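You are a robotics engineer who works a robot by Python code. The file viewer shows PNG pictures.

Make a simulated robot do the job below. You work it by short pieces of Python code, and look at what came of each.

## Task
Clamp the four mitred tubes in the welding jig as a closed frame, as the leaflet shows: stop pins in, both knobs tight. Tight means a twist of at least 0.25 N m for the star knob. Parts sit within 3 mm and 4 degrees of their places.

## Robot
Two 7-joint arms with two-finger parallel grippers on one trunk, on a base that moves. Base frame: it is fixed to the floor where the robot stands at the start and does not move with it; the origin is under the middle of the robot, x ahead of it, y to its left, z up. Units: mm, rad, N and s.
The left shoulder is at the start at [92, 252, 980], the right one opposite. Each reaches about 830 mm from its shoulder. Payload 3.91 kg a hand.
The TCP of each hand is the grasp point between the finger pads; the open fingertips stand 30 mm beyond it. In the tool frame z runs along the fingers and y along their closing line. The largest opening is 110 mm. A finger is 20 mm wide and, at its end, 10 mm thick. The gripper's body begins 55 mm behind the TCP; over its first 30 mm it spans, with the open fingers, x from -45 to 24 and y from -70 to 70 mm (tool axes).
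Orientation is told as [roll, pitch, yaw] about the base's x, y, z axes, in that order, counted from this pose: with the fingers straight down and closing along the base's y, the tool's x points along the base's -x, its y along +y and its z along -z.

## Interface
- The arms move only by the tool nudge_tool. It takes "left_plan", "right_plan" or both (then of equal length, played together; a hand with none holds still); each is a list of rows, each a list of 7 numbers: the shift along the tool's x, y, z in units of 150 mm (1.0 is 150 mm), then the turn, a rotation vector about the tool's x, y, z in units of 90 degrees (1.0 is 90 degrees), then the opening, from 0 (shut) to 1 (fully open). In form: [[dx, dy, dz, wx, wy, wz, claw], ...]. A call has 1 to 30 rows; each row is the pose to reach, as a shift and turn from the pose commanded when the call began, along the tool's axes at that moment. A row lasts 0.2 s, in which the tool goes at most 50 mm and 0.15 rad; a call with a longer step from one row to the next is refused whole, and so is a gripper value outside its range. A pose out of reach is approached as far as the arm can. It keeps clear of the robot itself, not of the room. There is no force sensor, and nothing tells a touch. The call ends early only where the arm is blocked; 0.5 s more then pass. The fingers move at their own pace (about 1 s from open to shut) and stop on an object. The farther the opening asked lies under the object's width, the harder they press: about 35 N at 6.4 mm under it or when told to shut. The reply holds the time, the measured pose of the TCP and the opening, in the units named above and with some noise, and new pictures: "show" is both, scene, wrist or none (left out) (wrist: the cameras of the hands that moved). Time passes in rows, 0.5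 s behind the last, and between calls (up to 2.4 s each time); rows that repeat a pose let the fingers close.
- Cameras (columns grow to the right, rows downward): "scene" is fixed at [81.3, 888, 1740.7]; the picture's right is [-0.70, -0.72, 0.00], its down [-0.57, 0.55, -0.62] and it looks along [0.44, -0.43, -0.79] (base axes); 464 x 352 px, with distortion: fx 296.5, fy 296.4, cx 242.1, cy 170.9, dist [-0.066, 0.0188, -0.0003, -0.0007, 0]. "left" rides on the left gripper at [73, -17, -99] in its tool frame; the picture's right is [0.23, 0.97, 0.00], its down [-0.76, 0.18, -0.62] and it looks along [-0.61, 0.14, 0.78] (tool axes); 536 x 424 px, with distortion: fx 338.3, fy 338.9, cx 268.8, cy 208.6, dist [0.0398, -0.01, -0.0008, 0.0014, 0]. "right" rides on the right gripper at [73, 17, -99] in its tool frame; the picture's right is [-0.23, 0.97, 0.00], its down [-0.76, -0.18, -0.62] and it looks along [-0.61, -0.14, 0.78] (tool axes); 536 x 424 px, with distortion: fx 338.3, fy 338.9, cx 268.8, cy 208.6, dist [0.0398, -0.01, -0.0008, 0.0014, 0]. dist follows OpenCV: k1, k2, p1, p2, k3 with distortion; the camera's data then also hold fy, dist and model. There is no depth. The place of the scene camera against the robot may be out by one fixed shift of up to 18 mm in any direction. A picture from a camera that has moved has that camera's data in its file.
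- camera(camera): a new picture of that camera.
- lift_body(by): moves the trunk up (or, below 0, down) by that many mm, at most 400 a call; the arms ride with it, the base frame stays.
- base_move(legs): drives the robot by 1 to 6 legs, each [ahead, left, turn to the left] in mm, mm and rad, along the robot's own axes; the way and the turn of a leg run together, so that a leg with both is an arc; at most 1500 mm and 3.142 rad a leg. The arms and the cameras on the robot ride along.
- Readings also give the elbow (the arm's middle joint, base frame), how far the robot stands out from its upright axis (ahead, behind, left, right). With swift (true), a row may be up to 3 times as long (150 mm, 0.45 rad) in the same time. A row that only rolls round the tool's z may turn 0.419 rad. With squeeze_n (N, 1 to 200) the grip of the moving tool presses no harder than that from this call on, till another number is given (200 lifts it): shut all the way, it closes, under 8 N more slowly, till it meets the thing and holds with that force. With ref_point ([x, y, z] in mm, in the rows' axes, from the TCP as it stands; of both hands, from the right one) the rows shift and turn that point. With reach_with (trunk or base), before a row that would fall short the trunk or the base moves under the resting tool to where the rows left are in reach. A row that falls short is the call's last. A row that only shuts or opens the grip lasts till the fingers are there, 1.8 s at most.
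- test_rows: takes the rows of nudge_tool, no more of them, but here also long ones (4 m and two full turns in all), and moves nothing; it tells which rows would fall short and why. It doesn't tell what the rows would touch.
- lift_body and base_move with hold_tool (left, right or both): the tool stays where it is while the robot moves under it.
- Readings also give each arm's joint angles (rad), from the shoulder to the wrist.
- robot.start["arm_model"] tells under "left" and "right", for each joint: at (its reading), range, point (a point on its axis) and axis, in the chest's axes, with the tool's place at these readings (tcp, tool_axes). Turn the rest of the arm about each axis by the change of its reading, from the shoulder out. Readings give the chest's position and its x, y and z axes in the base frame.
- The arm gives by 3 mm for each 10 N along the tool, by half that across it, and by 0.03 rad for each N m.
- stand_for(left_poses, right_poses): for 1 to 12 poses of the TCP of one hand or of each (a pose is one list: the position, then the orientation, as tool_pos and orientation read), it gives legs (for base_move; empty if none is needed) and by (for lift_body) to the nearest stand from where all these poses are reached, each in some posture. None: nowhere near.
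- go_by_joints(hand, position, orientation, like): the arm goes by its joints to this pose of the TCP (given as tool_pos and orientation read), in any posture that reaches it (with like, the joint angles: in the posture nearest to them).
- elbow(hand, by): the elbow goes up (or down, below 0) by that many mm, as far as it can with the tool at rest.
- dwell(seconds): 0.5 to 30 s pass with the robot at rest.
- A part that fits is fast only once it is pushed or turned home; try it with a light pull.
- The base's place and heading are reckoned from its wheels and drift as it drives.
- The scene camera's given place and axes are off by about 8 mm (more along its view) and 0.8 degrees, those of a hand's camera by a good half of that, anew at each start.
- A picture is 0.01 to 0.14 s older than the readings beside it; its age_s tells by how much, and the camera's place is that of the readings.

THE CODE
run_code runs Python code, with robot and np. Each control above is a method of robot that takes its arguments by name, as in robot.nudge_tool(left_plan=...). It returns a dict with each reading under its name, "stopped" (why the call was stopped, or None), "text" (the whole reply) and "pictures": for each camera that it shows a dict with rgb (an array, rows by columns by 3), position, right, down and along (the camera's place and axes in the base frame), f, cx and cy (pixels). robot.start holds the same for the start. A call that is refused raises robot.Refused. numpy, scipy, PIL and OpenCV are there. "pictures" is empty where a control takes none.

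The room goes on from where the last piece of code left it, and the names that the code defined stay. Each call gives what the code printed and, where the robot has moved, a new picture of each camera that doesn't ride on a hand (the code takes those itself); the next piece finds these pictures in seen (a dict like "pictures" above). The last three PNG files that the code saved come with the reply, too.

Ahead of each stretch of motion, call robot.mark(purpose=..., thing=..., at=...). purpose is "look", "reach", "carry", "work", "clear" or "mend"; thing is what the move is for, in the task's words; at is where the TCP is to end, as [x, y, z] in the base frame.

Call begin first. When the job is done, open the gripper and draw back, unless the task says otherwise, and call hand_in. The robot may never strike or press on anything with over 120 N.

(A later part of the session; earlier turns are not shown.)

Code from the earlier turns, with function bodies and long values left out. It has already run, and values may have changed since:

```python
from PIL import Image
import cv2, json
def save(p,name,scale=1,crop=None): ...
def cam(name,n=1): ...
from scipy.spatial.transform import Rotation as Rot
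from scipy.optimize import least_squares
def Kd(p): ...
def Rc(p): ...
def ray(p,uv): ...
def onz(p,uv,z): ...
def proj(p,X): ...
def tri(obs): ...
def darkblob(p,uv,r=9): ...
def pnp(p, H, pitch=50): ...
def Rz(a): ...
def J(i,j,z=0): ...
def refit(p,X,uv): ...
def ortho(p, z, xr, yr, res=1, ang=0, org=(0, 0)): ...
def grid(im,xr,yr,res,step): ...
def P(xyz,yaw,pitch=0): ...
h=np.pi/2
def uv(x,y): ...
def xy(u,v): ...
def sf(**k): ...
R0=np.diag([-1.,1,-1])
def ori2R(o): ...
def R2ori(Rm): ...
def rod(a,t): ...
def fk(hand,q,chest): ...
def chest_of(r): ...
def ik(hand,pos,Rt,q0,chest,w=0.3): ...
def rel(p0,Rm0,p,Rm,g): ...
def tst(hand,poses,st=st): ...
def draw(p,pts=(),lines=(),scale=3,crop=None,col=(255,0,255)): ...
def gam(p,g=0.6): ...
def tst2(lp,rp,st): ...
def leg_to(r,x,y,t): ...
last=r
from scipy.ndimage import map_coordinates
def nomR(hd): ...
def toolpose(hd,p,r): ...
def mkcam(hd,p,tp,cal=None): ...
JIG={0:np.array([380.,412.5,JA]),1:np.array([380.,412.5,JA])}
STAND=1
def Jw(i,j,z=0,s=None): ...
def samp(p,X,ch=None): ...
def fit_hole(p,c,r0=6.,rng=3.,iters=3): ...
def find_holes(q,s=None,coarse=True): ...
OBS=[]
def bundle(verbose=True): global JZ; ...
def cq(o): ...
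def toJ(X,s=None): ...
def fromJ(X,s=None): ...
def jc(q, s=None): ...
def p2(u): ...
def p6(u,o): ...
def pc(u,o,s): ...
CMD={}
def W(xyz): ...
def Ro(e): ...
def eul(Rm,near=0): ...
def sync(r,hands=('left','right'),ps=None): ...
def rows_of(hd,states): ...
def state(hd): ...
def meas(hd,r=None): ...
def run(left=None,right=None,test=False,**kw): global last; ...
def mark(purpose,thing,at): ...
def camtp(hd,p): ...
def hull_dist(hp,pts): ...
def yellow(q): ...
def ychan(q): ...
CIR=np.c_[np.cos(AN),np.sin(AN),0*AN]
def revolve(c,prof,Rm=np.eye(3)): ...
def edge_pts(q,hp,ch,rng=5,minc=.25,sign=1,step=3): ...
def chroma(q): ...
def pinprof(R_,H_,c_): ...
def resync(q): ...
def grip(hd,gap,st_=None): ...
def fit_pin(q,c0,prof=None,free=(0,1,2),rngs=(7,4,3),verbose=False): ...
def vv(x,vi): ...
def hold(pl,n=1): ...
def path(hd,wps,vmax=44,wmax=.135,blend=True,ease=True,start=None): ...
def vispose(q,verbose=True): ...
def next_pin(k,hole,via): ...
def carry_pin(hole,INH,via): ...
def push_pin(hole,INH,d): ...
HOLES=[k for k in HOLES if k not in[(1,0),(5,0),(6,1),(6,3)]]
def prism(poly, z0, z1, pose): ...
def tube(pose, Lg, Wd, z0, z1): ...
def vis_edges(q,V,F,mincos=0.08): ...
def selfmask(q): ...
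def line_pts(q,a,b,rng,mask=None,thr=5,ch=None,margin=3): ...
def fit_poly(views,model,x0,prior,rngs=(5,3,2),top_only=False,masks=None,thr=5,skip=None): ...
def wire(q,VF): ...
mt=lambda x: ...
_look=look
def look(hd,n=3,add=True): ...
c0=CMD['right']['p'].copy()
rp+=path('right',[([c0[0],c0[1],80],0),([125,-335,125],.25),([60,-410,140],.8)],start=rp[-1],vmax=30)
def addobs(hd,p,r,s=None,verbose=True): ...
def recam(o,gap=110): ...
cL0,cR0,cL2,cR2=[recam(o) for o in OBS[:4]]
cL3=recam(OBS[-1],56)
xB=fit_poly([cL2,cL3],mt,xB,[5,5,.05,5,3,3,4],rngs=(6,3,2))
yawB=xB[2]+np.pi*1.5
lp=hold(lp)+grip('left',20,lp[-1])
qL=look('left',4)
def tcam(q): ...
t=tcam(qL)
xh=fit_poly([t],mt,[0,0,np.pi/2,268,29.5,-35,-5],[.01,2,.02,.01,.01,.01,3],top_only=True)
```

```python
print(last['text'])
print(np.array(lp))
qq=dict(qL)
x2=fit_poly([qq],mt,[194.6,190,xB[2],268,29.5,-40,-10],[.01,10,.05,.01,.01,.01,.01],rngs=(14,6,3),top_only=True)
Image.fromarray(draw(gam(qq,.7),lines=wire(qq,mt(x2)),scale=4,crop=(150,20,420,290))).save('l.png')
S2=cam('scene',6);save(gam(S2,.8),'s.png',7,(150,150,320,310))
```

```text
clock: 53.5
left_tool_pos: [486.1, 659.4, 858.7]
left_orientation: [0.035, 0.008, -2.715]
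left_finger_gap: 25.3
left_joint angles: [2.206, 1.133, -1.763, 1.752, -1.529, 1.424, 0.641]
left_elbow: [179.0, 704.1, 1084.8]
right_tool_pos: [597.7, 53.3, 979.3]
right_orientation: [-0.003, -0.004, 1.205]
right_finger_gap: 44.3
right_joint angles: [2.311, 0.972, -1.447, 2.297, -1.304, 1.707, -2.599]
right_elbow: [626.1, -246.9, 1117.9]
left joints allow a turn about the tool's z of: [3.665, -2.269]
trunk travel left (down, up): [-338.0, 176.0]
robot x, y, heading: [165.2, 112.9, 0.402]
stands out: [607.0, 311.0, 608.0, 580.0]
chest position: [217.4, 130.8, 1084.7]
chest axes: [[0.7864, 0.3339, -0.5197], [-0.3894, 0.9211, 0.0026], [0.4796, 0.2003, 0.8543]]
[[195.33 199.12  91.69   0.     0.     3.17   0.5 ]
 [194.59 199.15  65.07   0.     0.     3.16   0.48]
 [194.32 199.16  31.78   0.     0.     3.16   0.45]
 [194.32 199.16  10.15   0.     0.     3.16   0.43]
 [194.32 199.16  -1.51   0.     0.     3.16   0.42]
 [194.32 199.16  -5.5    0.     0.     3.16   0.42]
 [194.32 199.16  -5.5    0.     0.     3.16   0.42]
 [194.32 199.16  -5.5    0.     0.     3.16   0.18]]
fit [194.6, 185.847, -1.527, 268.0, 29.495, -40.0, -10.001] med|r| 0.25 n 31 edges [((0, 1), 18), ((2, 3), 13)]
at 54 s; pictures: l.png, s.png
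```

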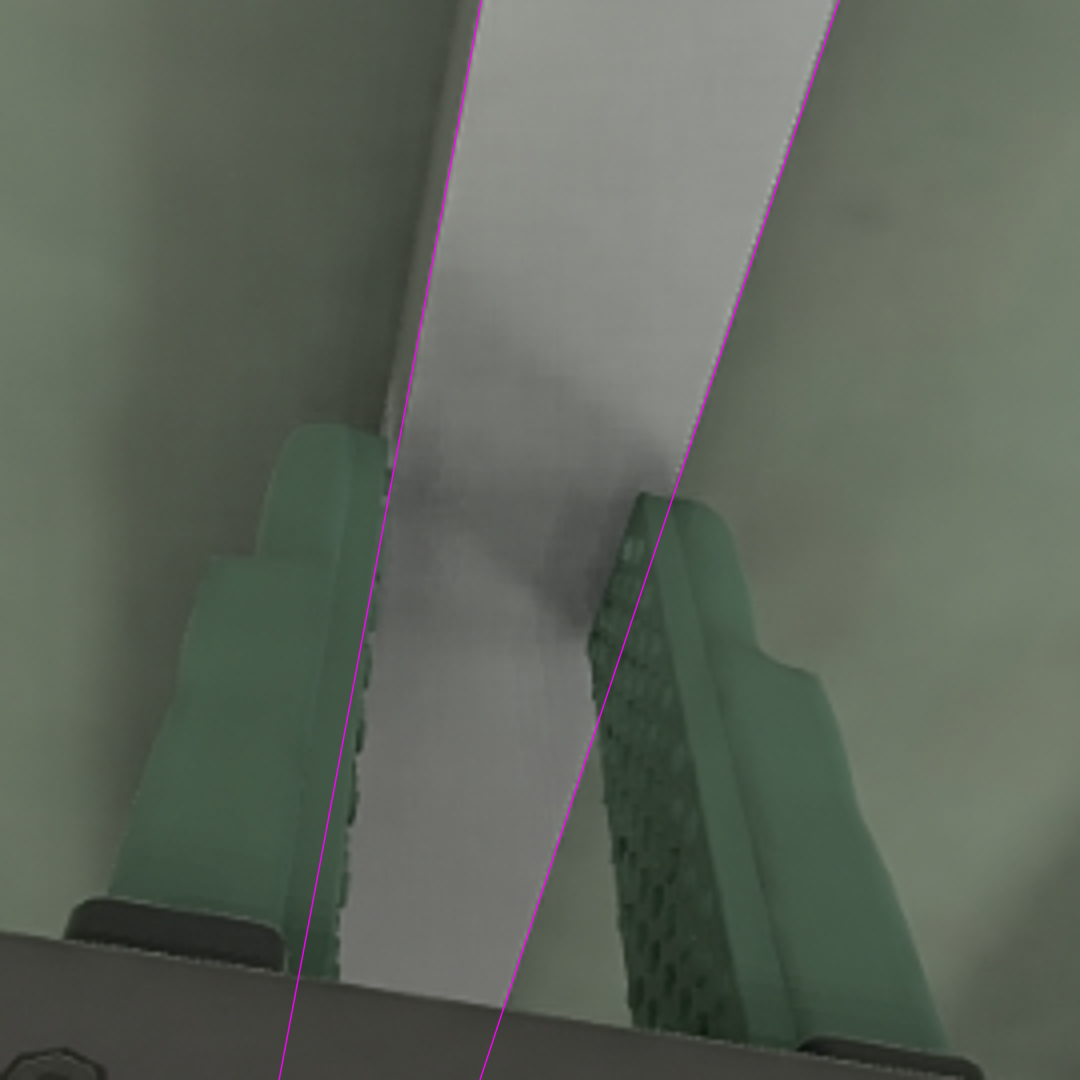

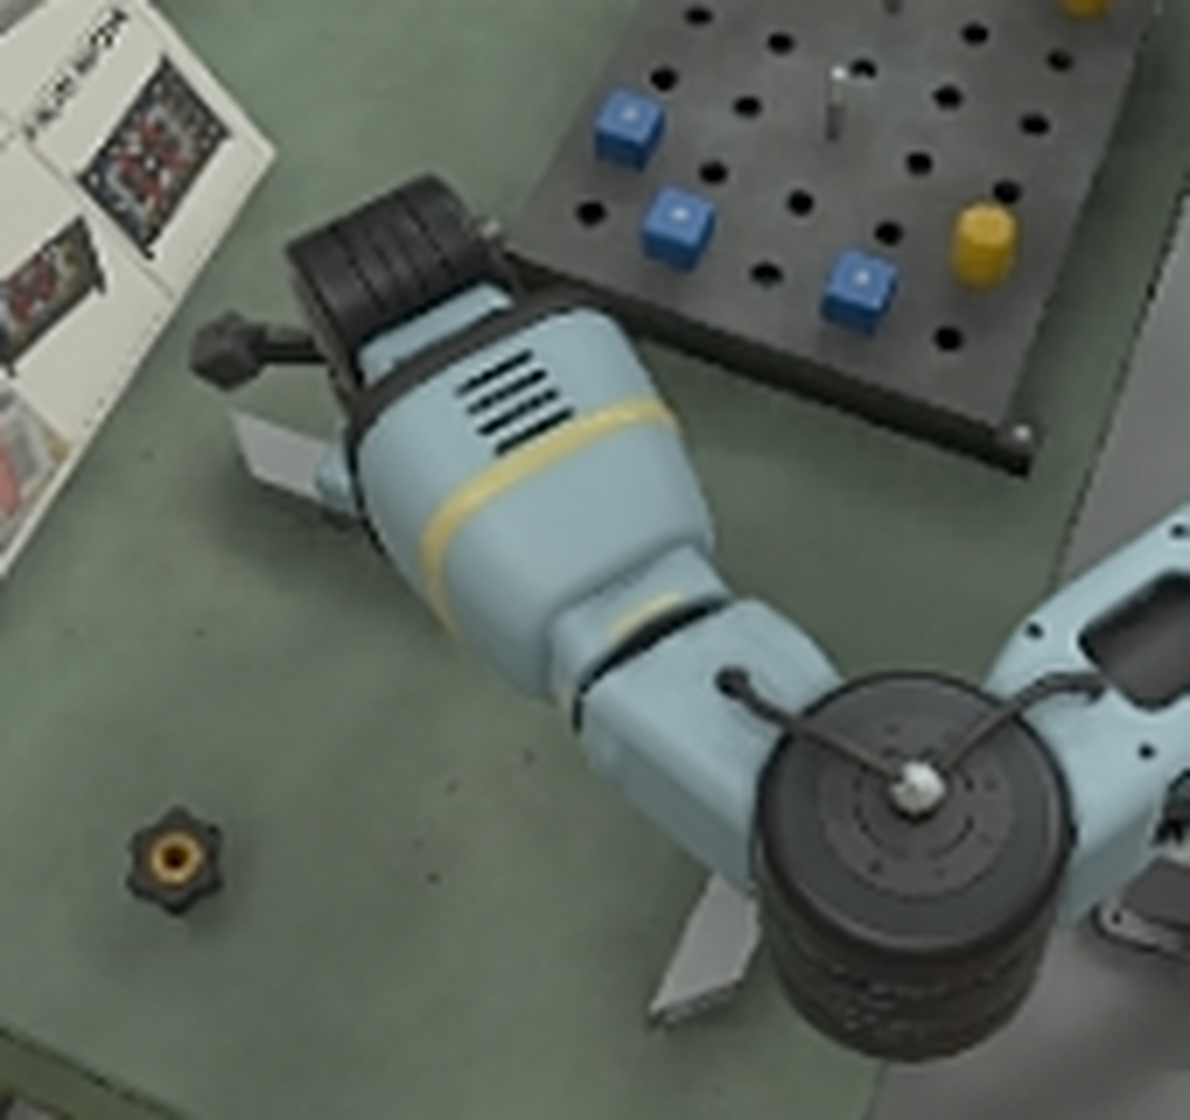

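```python
mark('mend','long tube',[194.5,187,34])
lp=path('left',[([194.3,193,22],None),([194.5,187,34],None)],vmax=20)
lp+=grip('left',66,lp[-1])
run(lp)
qL=look('left',4);print(qL['tj'][0],eul(qL['tp'][1],3.14)*1000,last['chest position'])
x2=fit_poly([qL],mt,x2,[.01,10,.05,.01,.01,.01,.01],rngs=(16,6,3),top_only=True)
Image.fromarray(draw(gam(qL,.7),lines=wire(qL,mt(x2)),scale=2)).save('l.png')
```

```text
left t 55.6 at [194.61 186.68  35.15] err [ 0.11 -0.32  1.15] ang mrad [-1.   2.   4.1] gap 65.8 q [2.267, 1.117, -1.789, 1.775, -1.527, 1.473, 0.679]
left holes []
[194.57 187.02  34.49] [  -1.15    1.   3166.44] [220.4, 135.3, 1083.7]
fit [194.6, 186.096, -1.525, 268.0, 29.492, -40.0, -10.002] med|r| 0.14 n 69 edges [((0, 1), 31), ((2, 3), 38)]
at 56 s; pictures: scene, l.png
```

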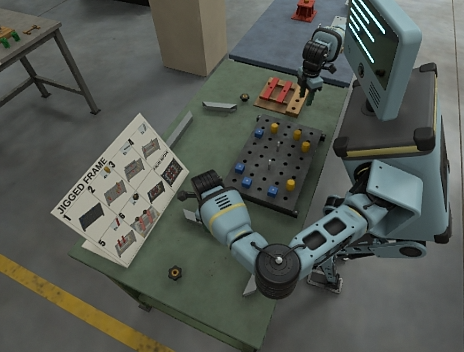

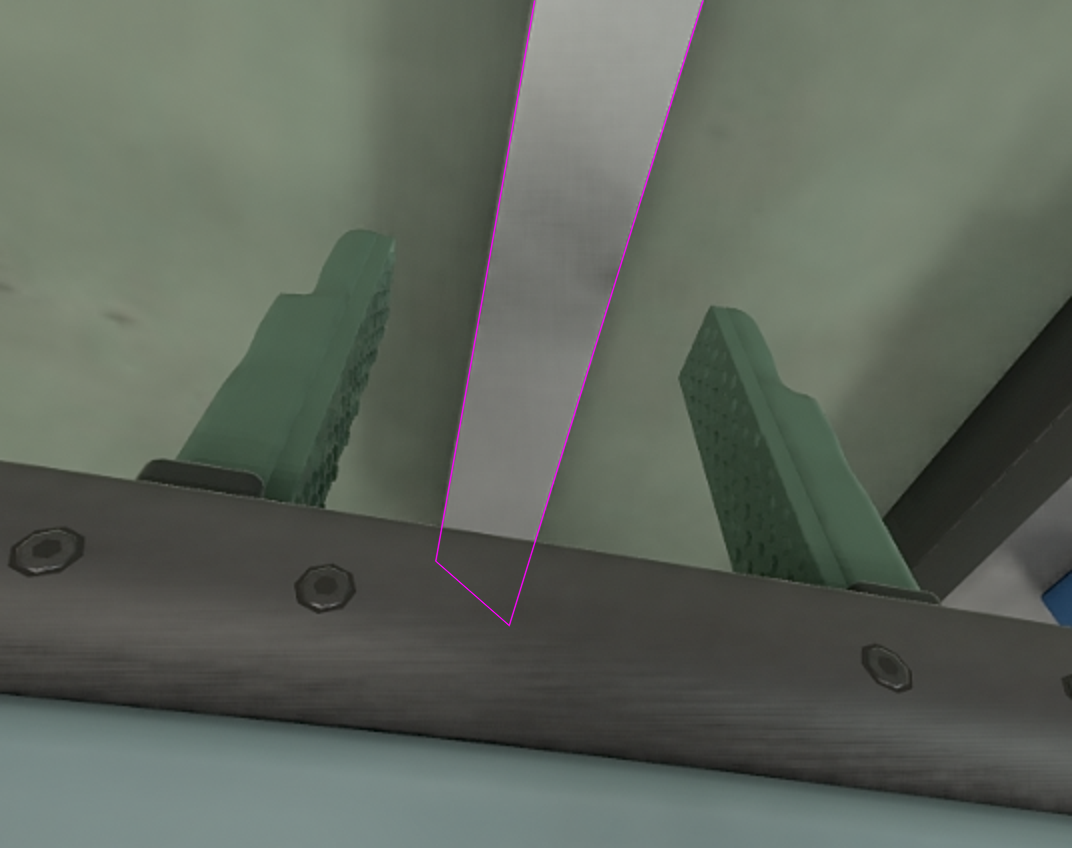

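```python
mark('reach','long tube',[194.6,186.1,-5])
lp=path('left',[([194.6,186.1,-5.5],x2[2]+1.5*np.pi-.003)],vmax=16)
run(lp)
p,e=meas('left')
if abs(p[2]+5.5)<3:
    run(grip('left',20))
    qL=look('left',4);print(qL['tj'][0],eul(qL['tp'][1],3.14))
    t=tcam(qL)
    xh=fit_poly([t],mt,[0,0,np.pi/2,268,29.5,-35,-5],[.01,2,.02,.01,.01,.01,3],top_only=True)
    Image.fromarray(draw(gam(t,.8),lines=wire(t,mt(xh)),scale=2)).save('l.png')
```

```text
left t 57.2 at [194.28 185.41  -5.95] err [-0.32 -0.69 -0.45] ang mrad [-2.    0.    0.33] gap 65.8 q [2.187, 1.107, -1.808, 1.766, -1.578, 1.393, 0.705]
left t 58.2 at [194.28 185.41  -5.95] err [-0.32 -0.69 -0.45] ang mrad [-2.    0.    0.33] gap 29.7 q [2.187, 1.107, -1.808, 1.766, -1.578, 1.393, 0.705]
left holes []
[193.87 186.02  -6.25] [-0.   -0.    3.19]
fit [-0.0, 0.422, 1.574, 268.0, 29.5, -35.0, -4.971] med|r| 0.11 n 23 edges [((0, 1), 14), ((2, 3), 9)]
at 58 s; pictures: scene, l.png
```

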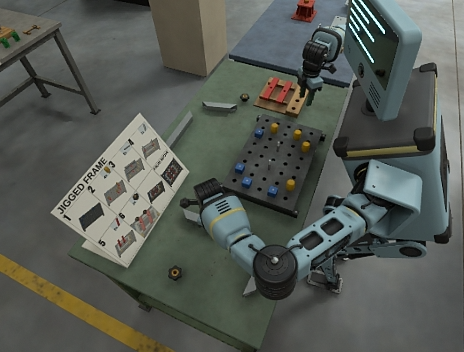

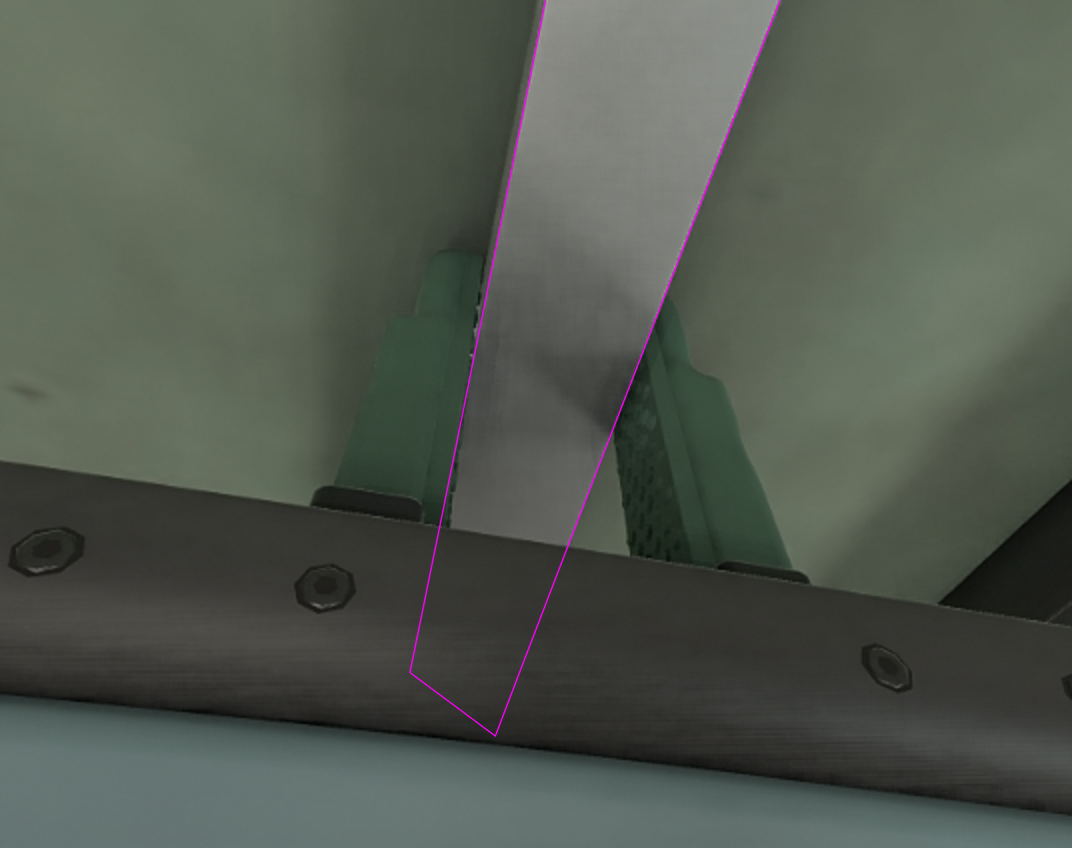

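```python
def chain(hd,*segs):
    out=[];s=None
    for wps,kw in segs:
        out+=path(hd,wps,start=s,**kw);s=out[-1]
    return out
c0=CMD['left']['p'].copy()
mark('carry','long tube',[31,-150,34])
lp=chain('left',([([c0[0],c0[1],25],None),([170,150,95],2.95),([85,-20,112],2.1),([38,-150,100],h),([37,-150,84],h)],{}),([([36,-150,42],h)],dict(vmax=16)))
if run(lp,test=True):
    run(lp)
    qL=look('left',4);qR=look('right',4);vL=vispose(qL);vR=vispose(qR);vL['gap']=qL['gap'];vR['gap']=qR['gap']
    p=vL['tj'][0]
    Image.fromarray(draw(gam(vL,.7),lines=wire(vL,tube([p[0],p[1],np.pi],268,29.7,p[2]-34,p[2]-4.3)),scale=2)).save('l.png')
    Image.fromarray(draw(gam(vR,.7),lines=wire(vR,tube([p[0],p[1],np.pi],268,29.7,p[2]-34,p[2]-4.3)),scale=6,crop=(380,80,536,280))).save('r.png')
```

```text
23 rows: every row is in reach
left t 63.3 at [  36.78 -151.61   42.15] err [ 0.78 -1.61  0.15] ang mrad [-4.    2.    0.09] gap 29.8 q [2.234, 0.363, -1.693, 2.187, -1.534, 1.442, 0.248]
left holes [(2, 3), (3, 2)]
right holes [(3, 2), (6, 0), (6, 4), (7, 0), (7, 1), (7, 2), (7, 3), (7, 4)]
vis [  37.72 -151.62   40.44] minus cmd [ 1.72 -1.62 -1.56] [-3.66  1.81  0.47] minus read [ 1.2  -0.62 -0.34 -0.2   0.06 -0.25] n 2 rms px 0.0
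vis [  61.7  -411.57  139.55] minus cmd [ 1.7  -1.57 -0.45] [-1.11 -1.25  1.72] minus read [ 0.78 -0.65 -0.06  0.35  0.13  0.94] n 8 rms px 0.03
at 63 s; pictures: scene, l.png, r.png
```

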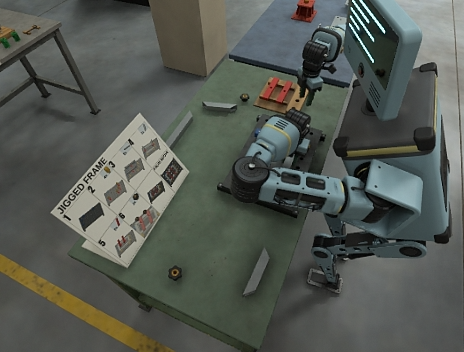

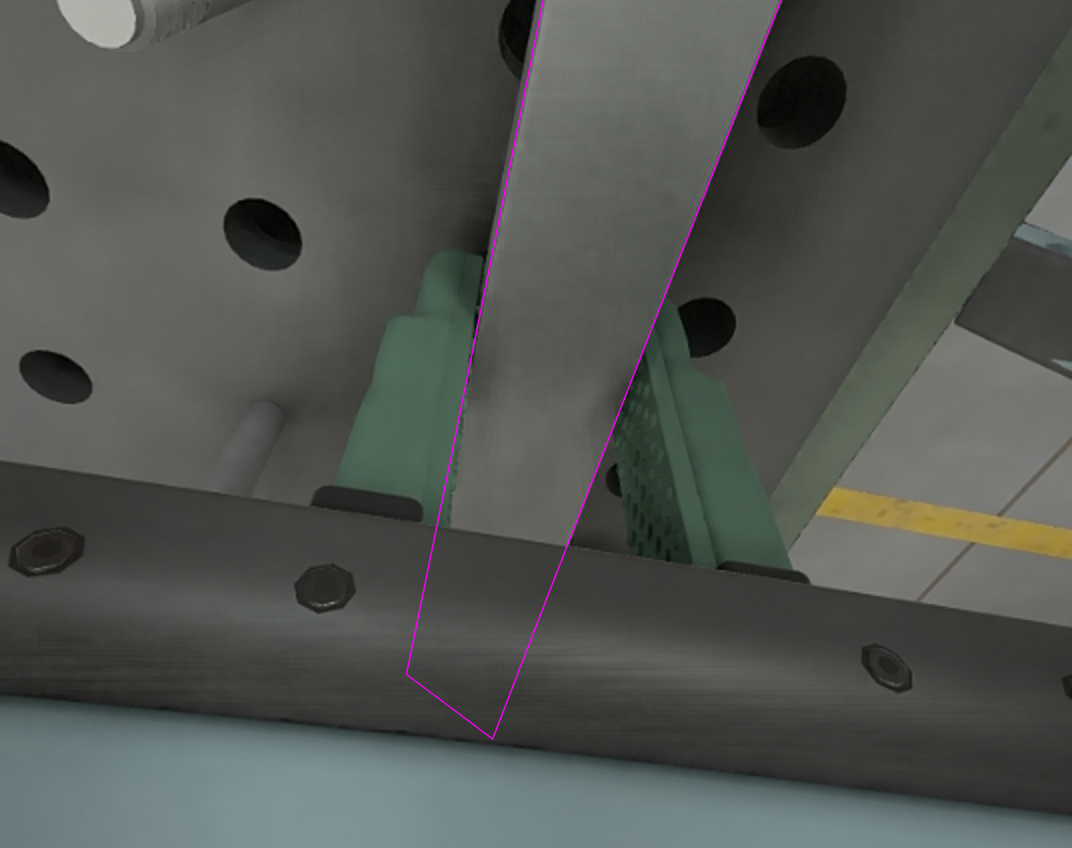

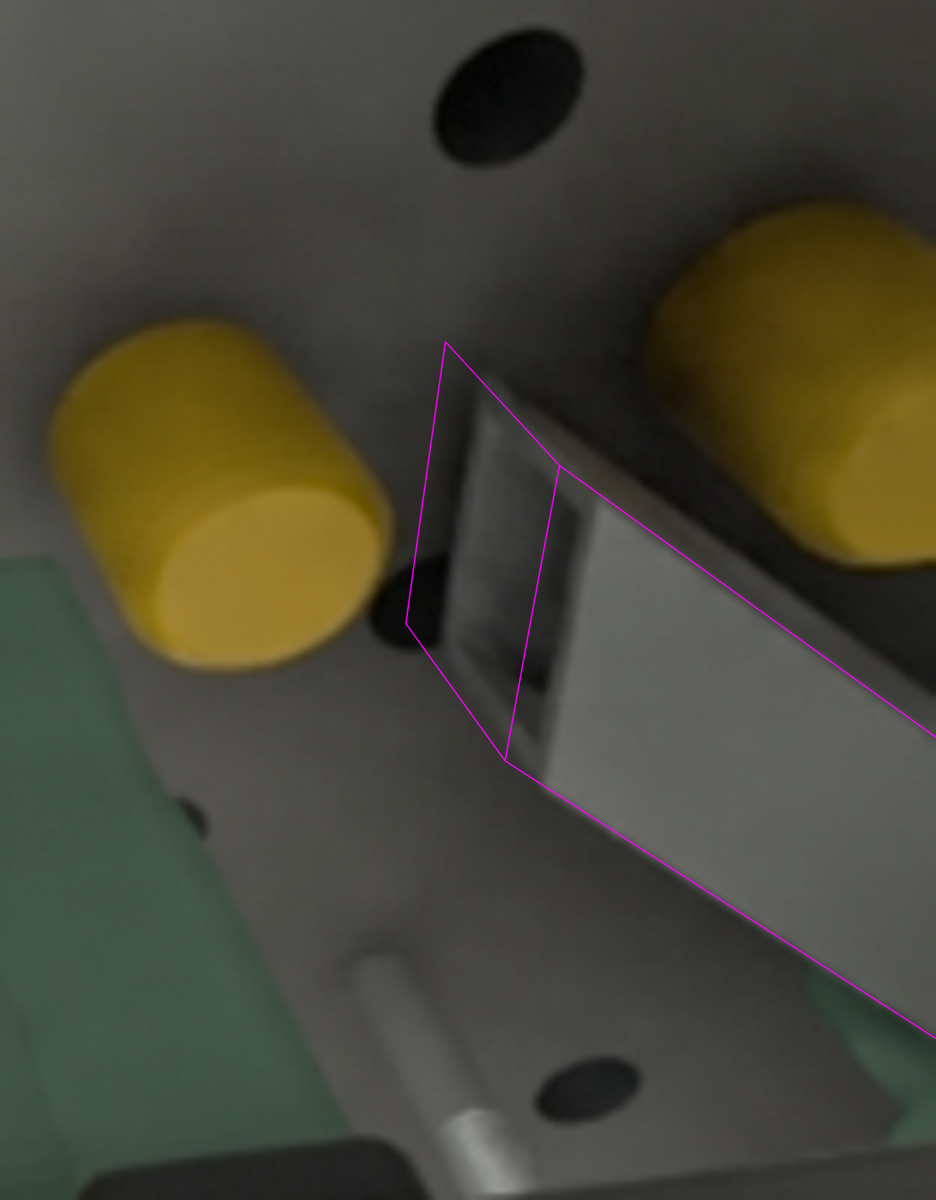

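```python
mt2=lambda x:tube(x[:3],268,29.7,x[3]-29.7,x[3])
xe=fit_poly([vR],mt2,[37.5,-146,np.pi,36.2],[1,5,.002,1.5],rngs=(4,2,2),thr=4)
xe2=fit_poly([vR,vL],mt2,xe,[1,5,.01,1.5],rngs=(2,2),thr=4,top_only=True)
Image.fromarray(draw(gam(vR,.6),lines=wire(vR,mt2(xe2)),scale=8,crop=(420,120,536,240))).save('r.png')
```

```text
fit [37.818, -144.256, 3.143, 35.86] med|r| 0.09 n 85 edges [((0, 1), 13), ((1, 2), 18), ((1, 5), 10), ((2, 3), 22), ((2, 6), 4), ((5, 6), 18)]
fit [37.6, -144.717, 3.145, 36.327] med|r| 0.09 n 70 edges [((0, 1), 13), ((1, 2), 18), ((2, 3), 22), ((0, 1), 13), ((2, 3), 4)]
at 63 s; pictures: r.png
```

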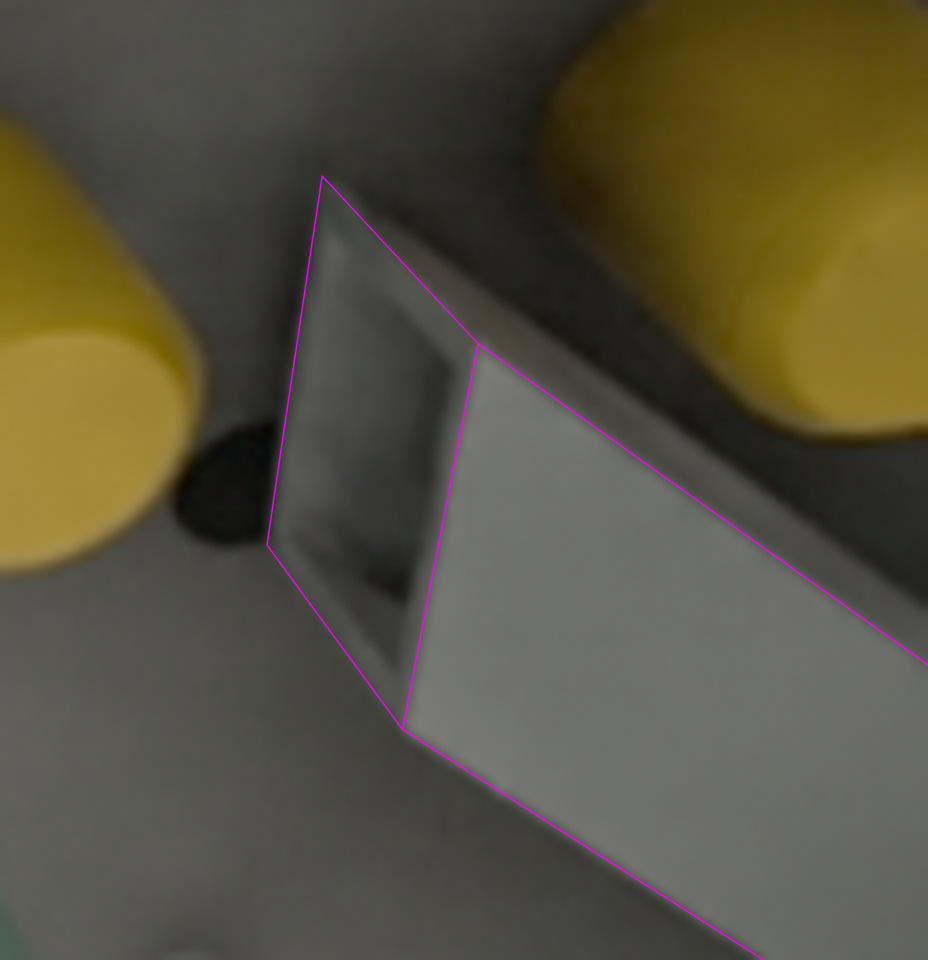

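```python
c0=CMD['left']['p'].copy()
lp=path('left',[(c0+[-6,-5.5,-4],h-.002),(c0+[-9.3,-5.5,-5.3],h-.002),(c0+[-9.3,-5.5,-7.3],h-.002)],vmax=6)
run(lp)
qL=look('left',4);qR=look('right',4)
_vispose=vispose
def vispose(q,verbose=True):
    if q['obs'] is None: print('no holes');return q
    v=_vispose(q,verbose);v['gap']=q['gap'];return v
vL=vispose(qL);vR=vispose(qR)
xe=fit_poly([vR],mt2,[30,-150,np.pi,30],[1,5,.002,1.],rngs=(4,2,2),thr=4)
xe2=fit_poly([vR,vL],mt2,xe,[1,5,.01,1.],rngs=(2,2),thr=4,top_only=True)
Image.fromarray(draw(gam(vR,.6),lines=wire(vR,mt2(xe2)),scale=8,crop=(420,100,536,230))).save('r.png')
```

```text
left t 64.7 at [  28.52 -155.91   37.35] err [ 1.82 -0.41  2.65] ang mrad [-4.    1.    2.09] gap 29.8 q [2.238, 0.34, -1.703, 2.201, -1.545, 1.431, 0.284]
left holes [(3, 2)]
right holes [(3, 2), (6, 0), (6, 4), (7, 0), (7, 1), (7, 2), (7, 3), (7, 4)]
no holes
vis [  62.   -411.63  139.45] minus cmd [ 2.   -1.63 -0.55] [-1.2  -1.22  1.45] minus read [ 0.03 -1.01  0.1  -0.42 -0.48 -0.52] n 8 rms px 0.04
fit [30.076, -148.908, 3.14, 30.486] med|r| 0.24 n 84 edges [((0, 1), 12), ((1, 2), 20), ((1, 5), 7), ((2, 3), 21), ((2, 6), 6), ((5, 6), 18)]
fit [29.325, -150.8, 3.145, 32.534] med|r| 0.13 n 68 edges [((0, 1), 12), ((1, 2), 20), ((2, 3), 21), ((0, 1), 6), ((2, 3), 9)]
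at 65 s; pictures: scene, r.png
```

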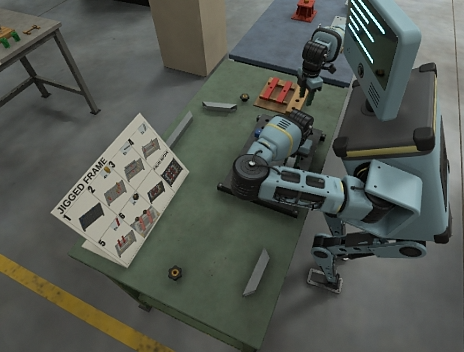

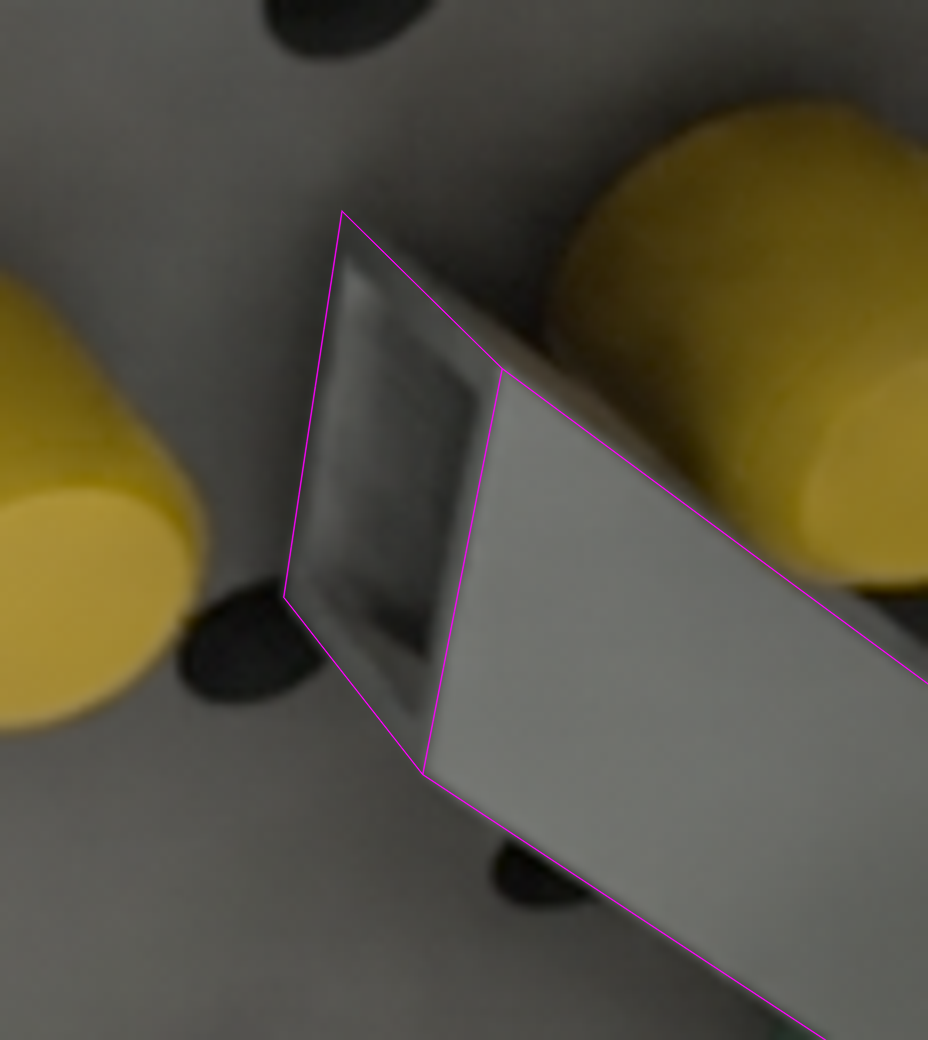

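```python
def rim_pts(q,c,R_,rng,mask,g,thr=4):
    ang=np.linspace(0,2*np.pi,40,endpoint=False);D=np.c_[np.cos(ang),np.sin(ang),0*ang]
    y=(np.array(c)-q['position'])@Rc(q)
    if y[2]<30 or np.linalg.norm(y[:2])/y[2]>1.15: return []
    X=c+D*R_;U=proj(q,X);T=np.roll(U,-1,0)-np.roll(U,1,0);N=np.c_[T[:,1],-T[:,0]];N/=np.linalg.norm(N,axis=1)[:,None]
    N*=np.sign(((U-U.mean(0))*N).sum(1))[:,None];ds=np.arange(-rng-1,rng+1.01,.25);out=[]
    for x,u,n in zip(X,U,N):
        uu=u+ds[:,None]*n
        if uu.min()<1 or uu[:,0].max()>534 or uu[:,1].max()>422 or mask[np.round(uu[:,1]).astype(int),np.round(uu[:,0]).astype(int)].any():continue
        v=map_coordinates(g,[uu[:,1],uu[:,0]],order=1);gr=v[4:]-v[:-4];k=gr.argmax()
        if gr[k]<thr or k<2 or k>len(gr)-3 or v[max(k-4,0)]>.75*v[min(k+8,len(v)-1)]:continue
        lo,hi=max(k-5,0),min(k+6,len(gr));w=np.clip(gr[lo:hi]-.5*gr[k],0,None)
        out.append(np.r_[x,u+n*(w@ds[2:-2][lo:hi])/w.sum(),n])
    return out
OCC=[]  # occluding prisms in the jig
def occmask(q,occ):
    m=selfmask(q)
    for V,F in occ:
        Y=(V-q['position'])@Rc(q)
        pts=np.concatenate([np.linspace(V[f[i]],V[f[(i+1)%len(f)]],25) for f in F for i in range(len(f))]);Y=(pts-q['position'])@Rc(q)
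        ok=(Y[:,2]>15)&(np.linalg.norm(Y[:,:2],axis=1)<1.5*Y[:,2])
        if ok.sum()>3: cv2.fillConvexPoly(m,cv2.convexHull(np.round(proj(q,pts[ok])).astype(np.int32)),1)
    return m
def vis2(q,occ=(),verbose=True,rngs=(7,4,2,1.5)):
    hd=q['hand'];p0,Rm0=q['tj'];g=q['f32'].mean(2);d=np.zeros(6)
    def mk(d):
        v=mkcam(hd,q['raw'],(p0+d[:3],Rot.from_rotvec(d[3:]/1000).as_matrix()@Rm0));v['gap']=q['gap'];return v
    for rng in rngs:
        v=mk(d);m=occmask(v,list(OCC)+list(occ));Pn=[];used=[]
        for k in HOLES:
            r=rim_pts(v,np.array([k[1]*50,-k[0]*50,0.]),7.97,rng,m,g)
            if len(r)>=8:Pn+=r;used.append((k,len(r)))
        if not Pn: print('no holes');return q
        Pn=np.array(Pn)
        s=least_squares(lambda d:np.r_[((proj(mk(d),Pn[:,:3])-Pn[:,3:5])*Pn[:,5:]).sum(1)/.4,d/[1.5,1.5,1.5,2,2,2]],d,loss='cauchy');d=s.x
    v=mk(d);p,Rm=v['tp'];v['raw']=q['raw'];v['tj']=(p,Rm);v['obs']=q['obs']
    e=R2ori(Rm);e[2]=(e[2]-CMD[hd]['e'][2]+np.pi)%(2*np.pi)-np.pi+CMD[hd]['e'][2];v['e']=e
    if verbose: print(hd,'vis',p,'minus cmd',p-CMD[hd]['p'],(e-CMD[hd]['e'])*1000,'minus read',d,used,'med px',(np.median(np.abs(s.fun[:-6]))*.4).round(2))
    return v
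vL=vis2(qL,[mt2(xe2)]);vR=vis2(qR,[mt2(xe2)])
xe2=fit_poly([vR,vL],mt2,xe,[1,5,.01,3.],rngs=(3,2,2),thr=4,top_only=True)
xe=fit_poly([vR],mt2,xe2,[1,5,.002,3.],rngs=(2,2),thr=4)
Image.fromarray(draw(gam(vL,.6),lines=wire(vL,mt2(xe2))+[CIR*8+[k[1]*50,-k[0]*50,0] for k in[(3,2),(4,0),(3,0),(2,3),(3,3),(4,1)]],scale=2)).save('l.png')
```

```text
left vis [  29.48 -156.62   35.07] minus cmd [ 2.78 -1.12  0.37] [-12.78   2.43  -0.92] minus read [ 0.79 -0.24 -1.23 -1.07 -8.18 -3.19] [((2, 3), 24), ((3, 2), 40), ((4, 0), 24), ((4, 1), 28)] med px 0.21
right vis [  62.   -411.71  139.49] minus cmd [ 2.   -1.71 -0.51] [-1.03 -1.37  1.6 ] minus read [ 0.03 -1.08  0.14 -0.2  -0.46 -0.38] [((3, 2), 31), ((4, 1), 14), ((5, 1), 26), ((6, 0), 40), ((6, 4), 40), ((7, 0), 40), ((7, 1), 36), ((7, 2), 40), ((7, 3), 40), ((7, 4), 40)] med px 0.09
fit [29.804, -150.503, 3.14, 32.018] med|r| 0.18 n 74 edges [((0, 1), 12), ((1, 2), 20), ((2, 3), 21), ((0, 1), 14), ((2, 3), 7)]
fit [30.01, -149.149, 3.14, 30.756] med|r| 0.24 n 84 edges [((0, 1), 12), ((1, 2), 20), ((1, 5), 7), ((2, 3), 21), ((2, 6), 6), ((5, 6), 18)]
at 65 s; pictures: l.png
```

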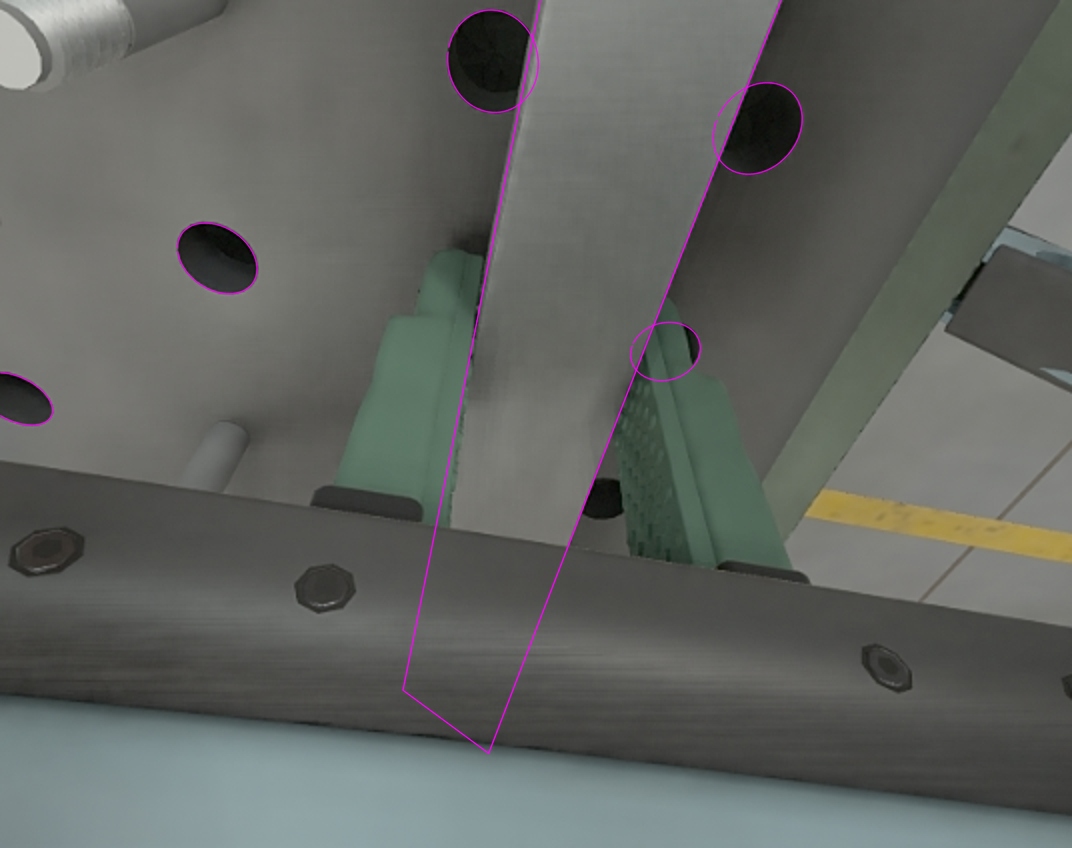

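```python
xA=fit_poly([cR2],mt,[536,-152,.024,268,29.7,-39.7,-10],[5,5,.05,.01,.01,.01,.01])
xsA=fit_poly([cR2],mt,[446,-371,-1.314,168,29.7,-39.7,-10],[5,5,.05,5,.01,.01,.01])
def basej(r=None):
    r=last if r is None else r;x,y,t=r['robot x, y, heading'];return toJ([x,y,0])[:2],t-JIG[STAND][2]
def sfj(**k):
    r=robot.stand_for(**{h_:[list(map(float,W(p)))+[0,0,float(y+JIG[STAND][2])] for p,y in v] for h_,v in k.items()});lg=r.get('legs')
    if lg is None: return None
    (x,y),t=basej()
    for a,b,c in lg:
        x+=a*np.cos(t)-b*np.sin(t);y+=a*np.sin(t)+b*np.cos(t);t+=c
    return round(x),round(y),round(np.degrees(t)),r['by']
print(basej())
for back in(0,30,60,90):
    print(back,sfj(left_poses=[([537-back,-152,-5],h)],right_poses=[([446-back,-371,-5],.25)]),sfj(left_poses=[([537-back,-152,-5],h)]),sfj(right_poses=[([446-back,-371,-5],.25)]))
def virt(p,yaw,F):
    (b,t)=basej();d=Rz(t-F[2])@(np.array(p,float)-[F[0],F[1],0]);return d+[b[0],b[1],0],yaw+t-F[2]
for F in((-165,-290,np.radians(-8)),(-185,-290,np.radians(-9))):
    lp=path('left',[([30,-150,130],h),virt([450,-152,130],h,F),virt([537,-152,80],h,F),virt([537,-152,-5],h,F)])
    rp=path('right',[virt([400,-400,130],.25,F),virt([446,-371,80],.25,F),virt([446,-371,-5],.25,F)])
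    run(lp,rp,test=True)
```

```text
fit [536.716, -155.526, 0.024, 268.0, 29.701, -39.699, -10.001] med|r| 0.13 n 167 edges [((0, 1), 54), ((0, 3), 7), ((0, 4), 4), ((2, 3), 48), ((3, 7), 4), ((4, 7), 5), ((6, 7), 45)]
fit [446.139, -371.645, -1.314, 168.073, 29.7, -39.7, -10.0] med|r| 0.1 n 94 edges [((0, 1), 28), ((0, 3), 10), ((0, 4), 4), ((1, 2), 6), ((2, 3), 19), ((2, 6), 2), ((4, 7), 9), ((6, 7), 16)]
(array([-316.26, -187.48]), np.float64(-0.0021127484277513875))
0 (734, -190, 0, -300.0) (-167, -338, -30, 100.0) (-91, -188, 0, 100.0)
30 (-91, -263, 0, 100.0) (-167, -338, -30, 100.0) (-166, -188, 0, 0.0)
60 (-92, -338, 0, 100.0) (-166, -263, -30, 100.0) (-166, -188, 0, 0.0)
90 (-92, -338, 0, 100.0) (-241, -263, -30, 0.0) (-241, -188, 0, -100.0)
17 rows: every row is in reach
17 rows: every row is in reach
at 65 s; pictures: scene
```

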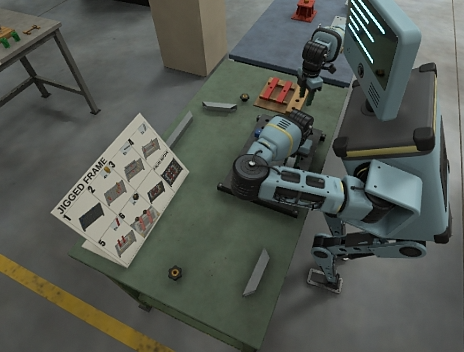

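```python
F=(-178,-290,np.radians(-9))
c0=CMD['left']['p'].copy()
mark('clear','long tube',[c0[0]+1.5,c0[1],85])
s=state('left');s[2]-=1;s[0]+=.7
lp=[s]+grip('left',50,s)
lp+=path('left',[([c0[0]+2,c0[1],75],h)],start=lp[-1],vmax=25,ease=False)
run(lp)
qR=look('right',4);qL=look('left',4)
vR=vis2(qR,[mt2(xe2)]);vL=vis2(qL,[mt2(xe2)])
TN=fit_poly([vR,vL],mt2,[29.8,-149.5,np.pi,29.7],[1,5,.01,.01],rngs=(3,2,2),thr=4,top_only=True)
fit_poly([vR,vL],mt2,TN,[1,5,.01,3],rngs=(2,2),thr=4,top_only=True)
Image.fromarray(draw(gam(vR,.6),lines=wire(vR,mt2(TN)),scale=8,crop=(420,100,536,230))).save('r.png')
Image.fromarray(draw(gam(vL,.6),lines=wire(vL,mt2(TN)),scale=2)).save('l.png')
```

```text
left t 66.2 at [  28.3  -155.16   75.45] err [-0.4   0.34  0.45] ang mrad [-2.   -5.   -1.91] gap 49.8 q [2.288, 0.349, -1.639, 2.192, -1.445, 1.475, 0.265]
right holes [(3, 2), (6, 0), (6, 4), (7, 0), (7, 1), (7, 2), (7, 3), (7, 4)]
left holes [(1, 3), (2, 3), (3, 2), (3, 3)]
right vis [  61.4  -411.63  139.52] minus cmd [ 1.4  -1.63 -0.48] [-1.82 -2.08  1.56] minus read [ 0.03 -0.82  0.56  0.78 -0.77  0.66] [((3, 1), 14), ((3, 2), 31), ((4, 1), 14), ((5, 1), 24), ((6, 0), 40), ((6, 4), 40), ((7, 0), 40), ((7, 1), 36), ((7, 2), 40), ((7, 3), 40), ((7, 4), 39)] med px 0.08
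left vis [  28.9  -155.6    74.49] minus cmd [ 0.2  -0.1  -0.51] [-4.28 -6.75 -1.21] minus read [ 0.9  -0.34 -0.14  1.58 -2.56 -0.11] [((1, 1), 23), ((1, 3), 40), ((2, 0), 30), ((2, 1), 16), ((2, 3), 40), ((3, 0), 30), ((3, 1), 23), ((3, 2), 40), ((3, 3), 40), ((4, 0), 30), ((4, 1), 14)] med px 0.19
fit [29.841, -149.93, 3.141, 29.701] med|r| 0.16 n 123 edges [((0, 1), 12), ((1, 2), 20), ((2, 3), 22), ((0, 1), 31), ((2, 3), 38)]
fit [29.879, -150.257, 3.141, 30.059] med|r| 0.17 n 123 edges [((0, 1), 12), ((1, 2), 20), ((2, 3), 22), ((0, 1), 31), ((2, 3), 38)]
at 66 s; pictures: scene, r.png, l.png
```

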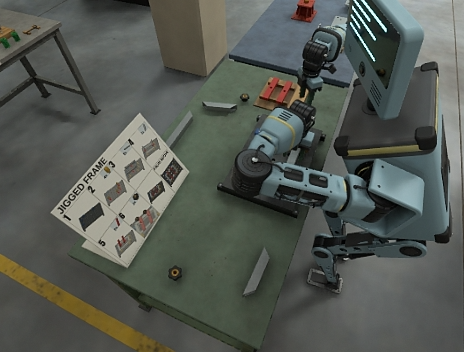

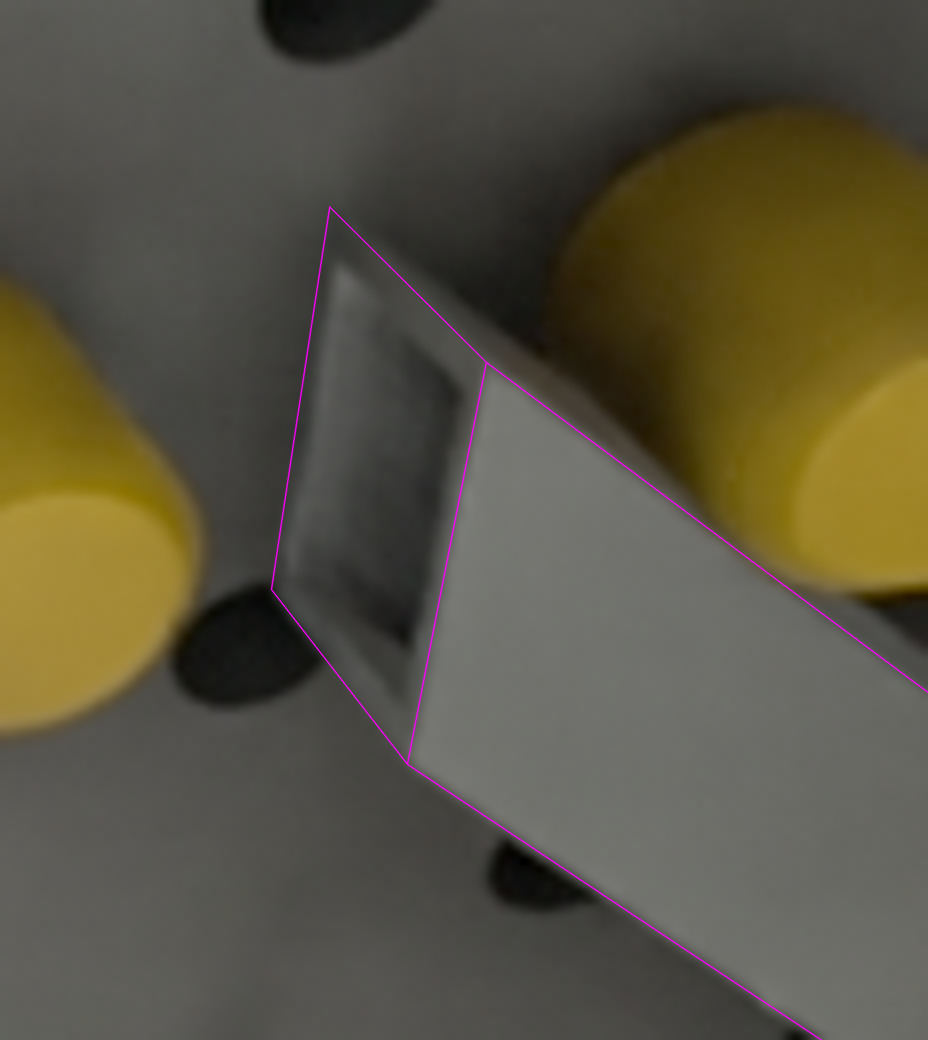

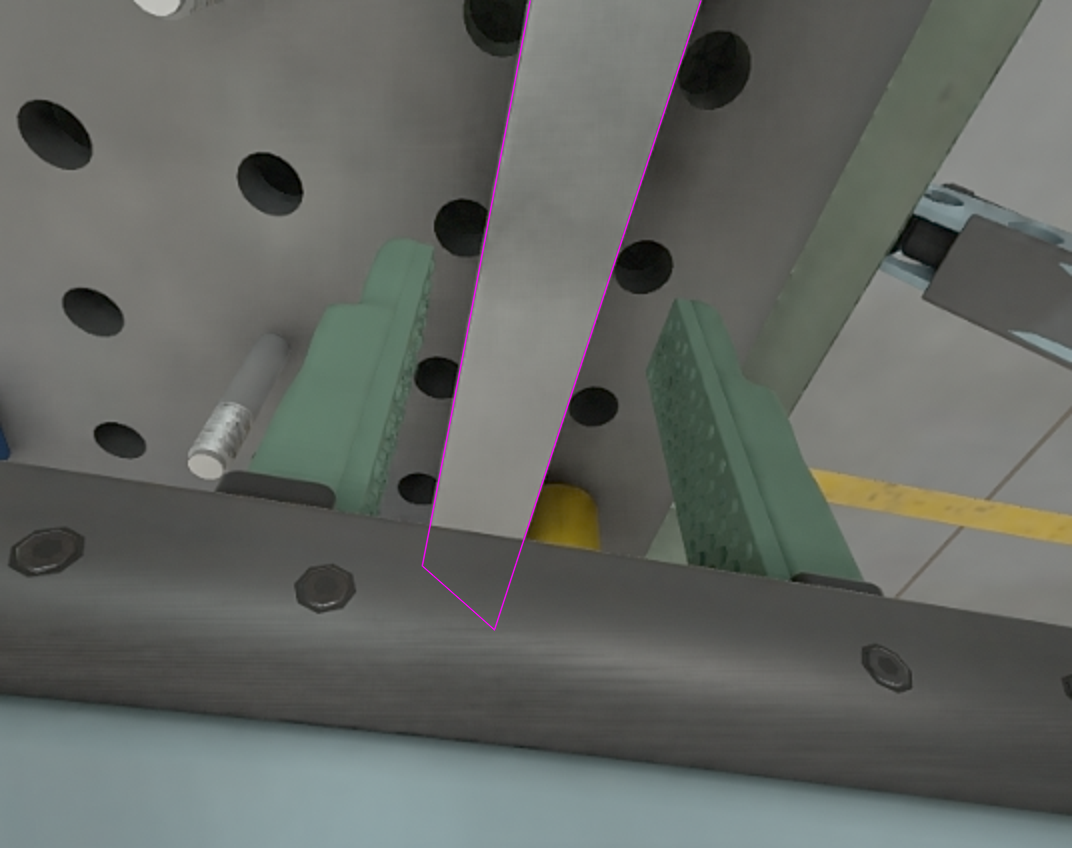

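```python
OCC.append(mt2(TN))
def drive(F,**kw):
    global last,STAND
    b0=np.array(last['robot x, y, heading']);w=W([F[0],F[1],0])
    keep={hd:(W(CMD[hd]['p']),Ro(CMD[hd]['e'])) for hd in CMD}
    r=robot.base_move(legs=[leg_to(last,w[0],w[1],F[2]+JIG[STAND][2])],**kw);last=r;b1=np.array(r['robot x, y, heading'])
    JIG[STAND+1]=JIG[STAND].copy();STAND+=1
    for hd in CMD:
        p,Rm=keep[hd];Rd=Rz(b1[2]-b0[2]);p=Rd@(p-[b0[0],b0[1],0])+[b1[0],b1[1],0]
        CMD[hd]['p']=toJ(p);CMD[hd]['e']=eul(Rd@Rm,CMD[hd]['e'][2]+b1[2]-b0[2])
        m=meas(hd);print(hd,m[0],'err',m[0]-CMD[hd]['p'],(m[1]-CMD[hd]['e'])*1000)
    print(r['stopped'],basej(),r['clock'],r['chest position'])
pl,yl=virt([400,-160,135],h,F);pr,yr_=virt([400,-385,135],.257,F);print(pl,yl,pr,yr_)
lp=path('left',[([45,-140,112],h),(pl,yl,66)]);rp=path('right',[(pr,yr_,66)])
rp=[state('right')]*(len(lp)-len(rp))+rp
if run(lp,rp,test=True):
    mark('reach','long tube',[400,-160,135]);run(lp,rp)
    drive(F)
    qR=look('right',4);qL=look('left',4)
    for q,n in((qL,'l'),(qR,'r')): Image.fromarray(draw(gam(q,.7),lines=wire(q,mt(xA))+wire(q,mt(xsA)),scale=2)).save(n+'.png')
```

```text
[234.66  30.21 135.  ] 1.7257632110466348 [ 269.38 -192.09  135.  ] 0.4119668842517383
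10 rows: every row is in reach
left t 68.6 at [234.99  30.09 136.95] err [ 0.34 -0.12  1.95] ang mrad [-1.    2.   -2.88] gap 65.8 q [2.337, 0.709, -1.616, 1.623, -1.401, 1.658, -0.496]
right t 68.6 at [ 269.79 -192.2   134.55] err [ 0.41 -0.11 -0.45] ang mrad [4.   2.   2.92] gap 65.4 q [2.274, 0.079, -1.546, 1.107, -1.449, 1.672, -2.525]
left [ 404.41 -154.6   135.95] err [-3.04  6.47  0.95] [0.   0.   2.12]
right [ 405.68 -378.76  133.25] err [-2.22  7.32 -1.75] [2.   1.   7.92]
None (array([-170.29, -292.22]), np.float64(-0.1551127484277514)) 70.5 [393.1, 89.4, 1084.7]
right holes []
left holes [(0, 2), (1, 3), (2, 4)]
at 70 s; pictures: scene, l.png, r.png
```

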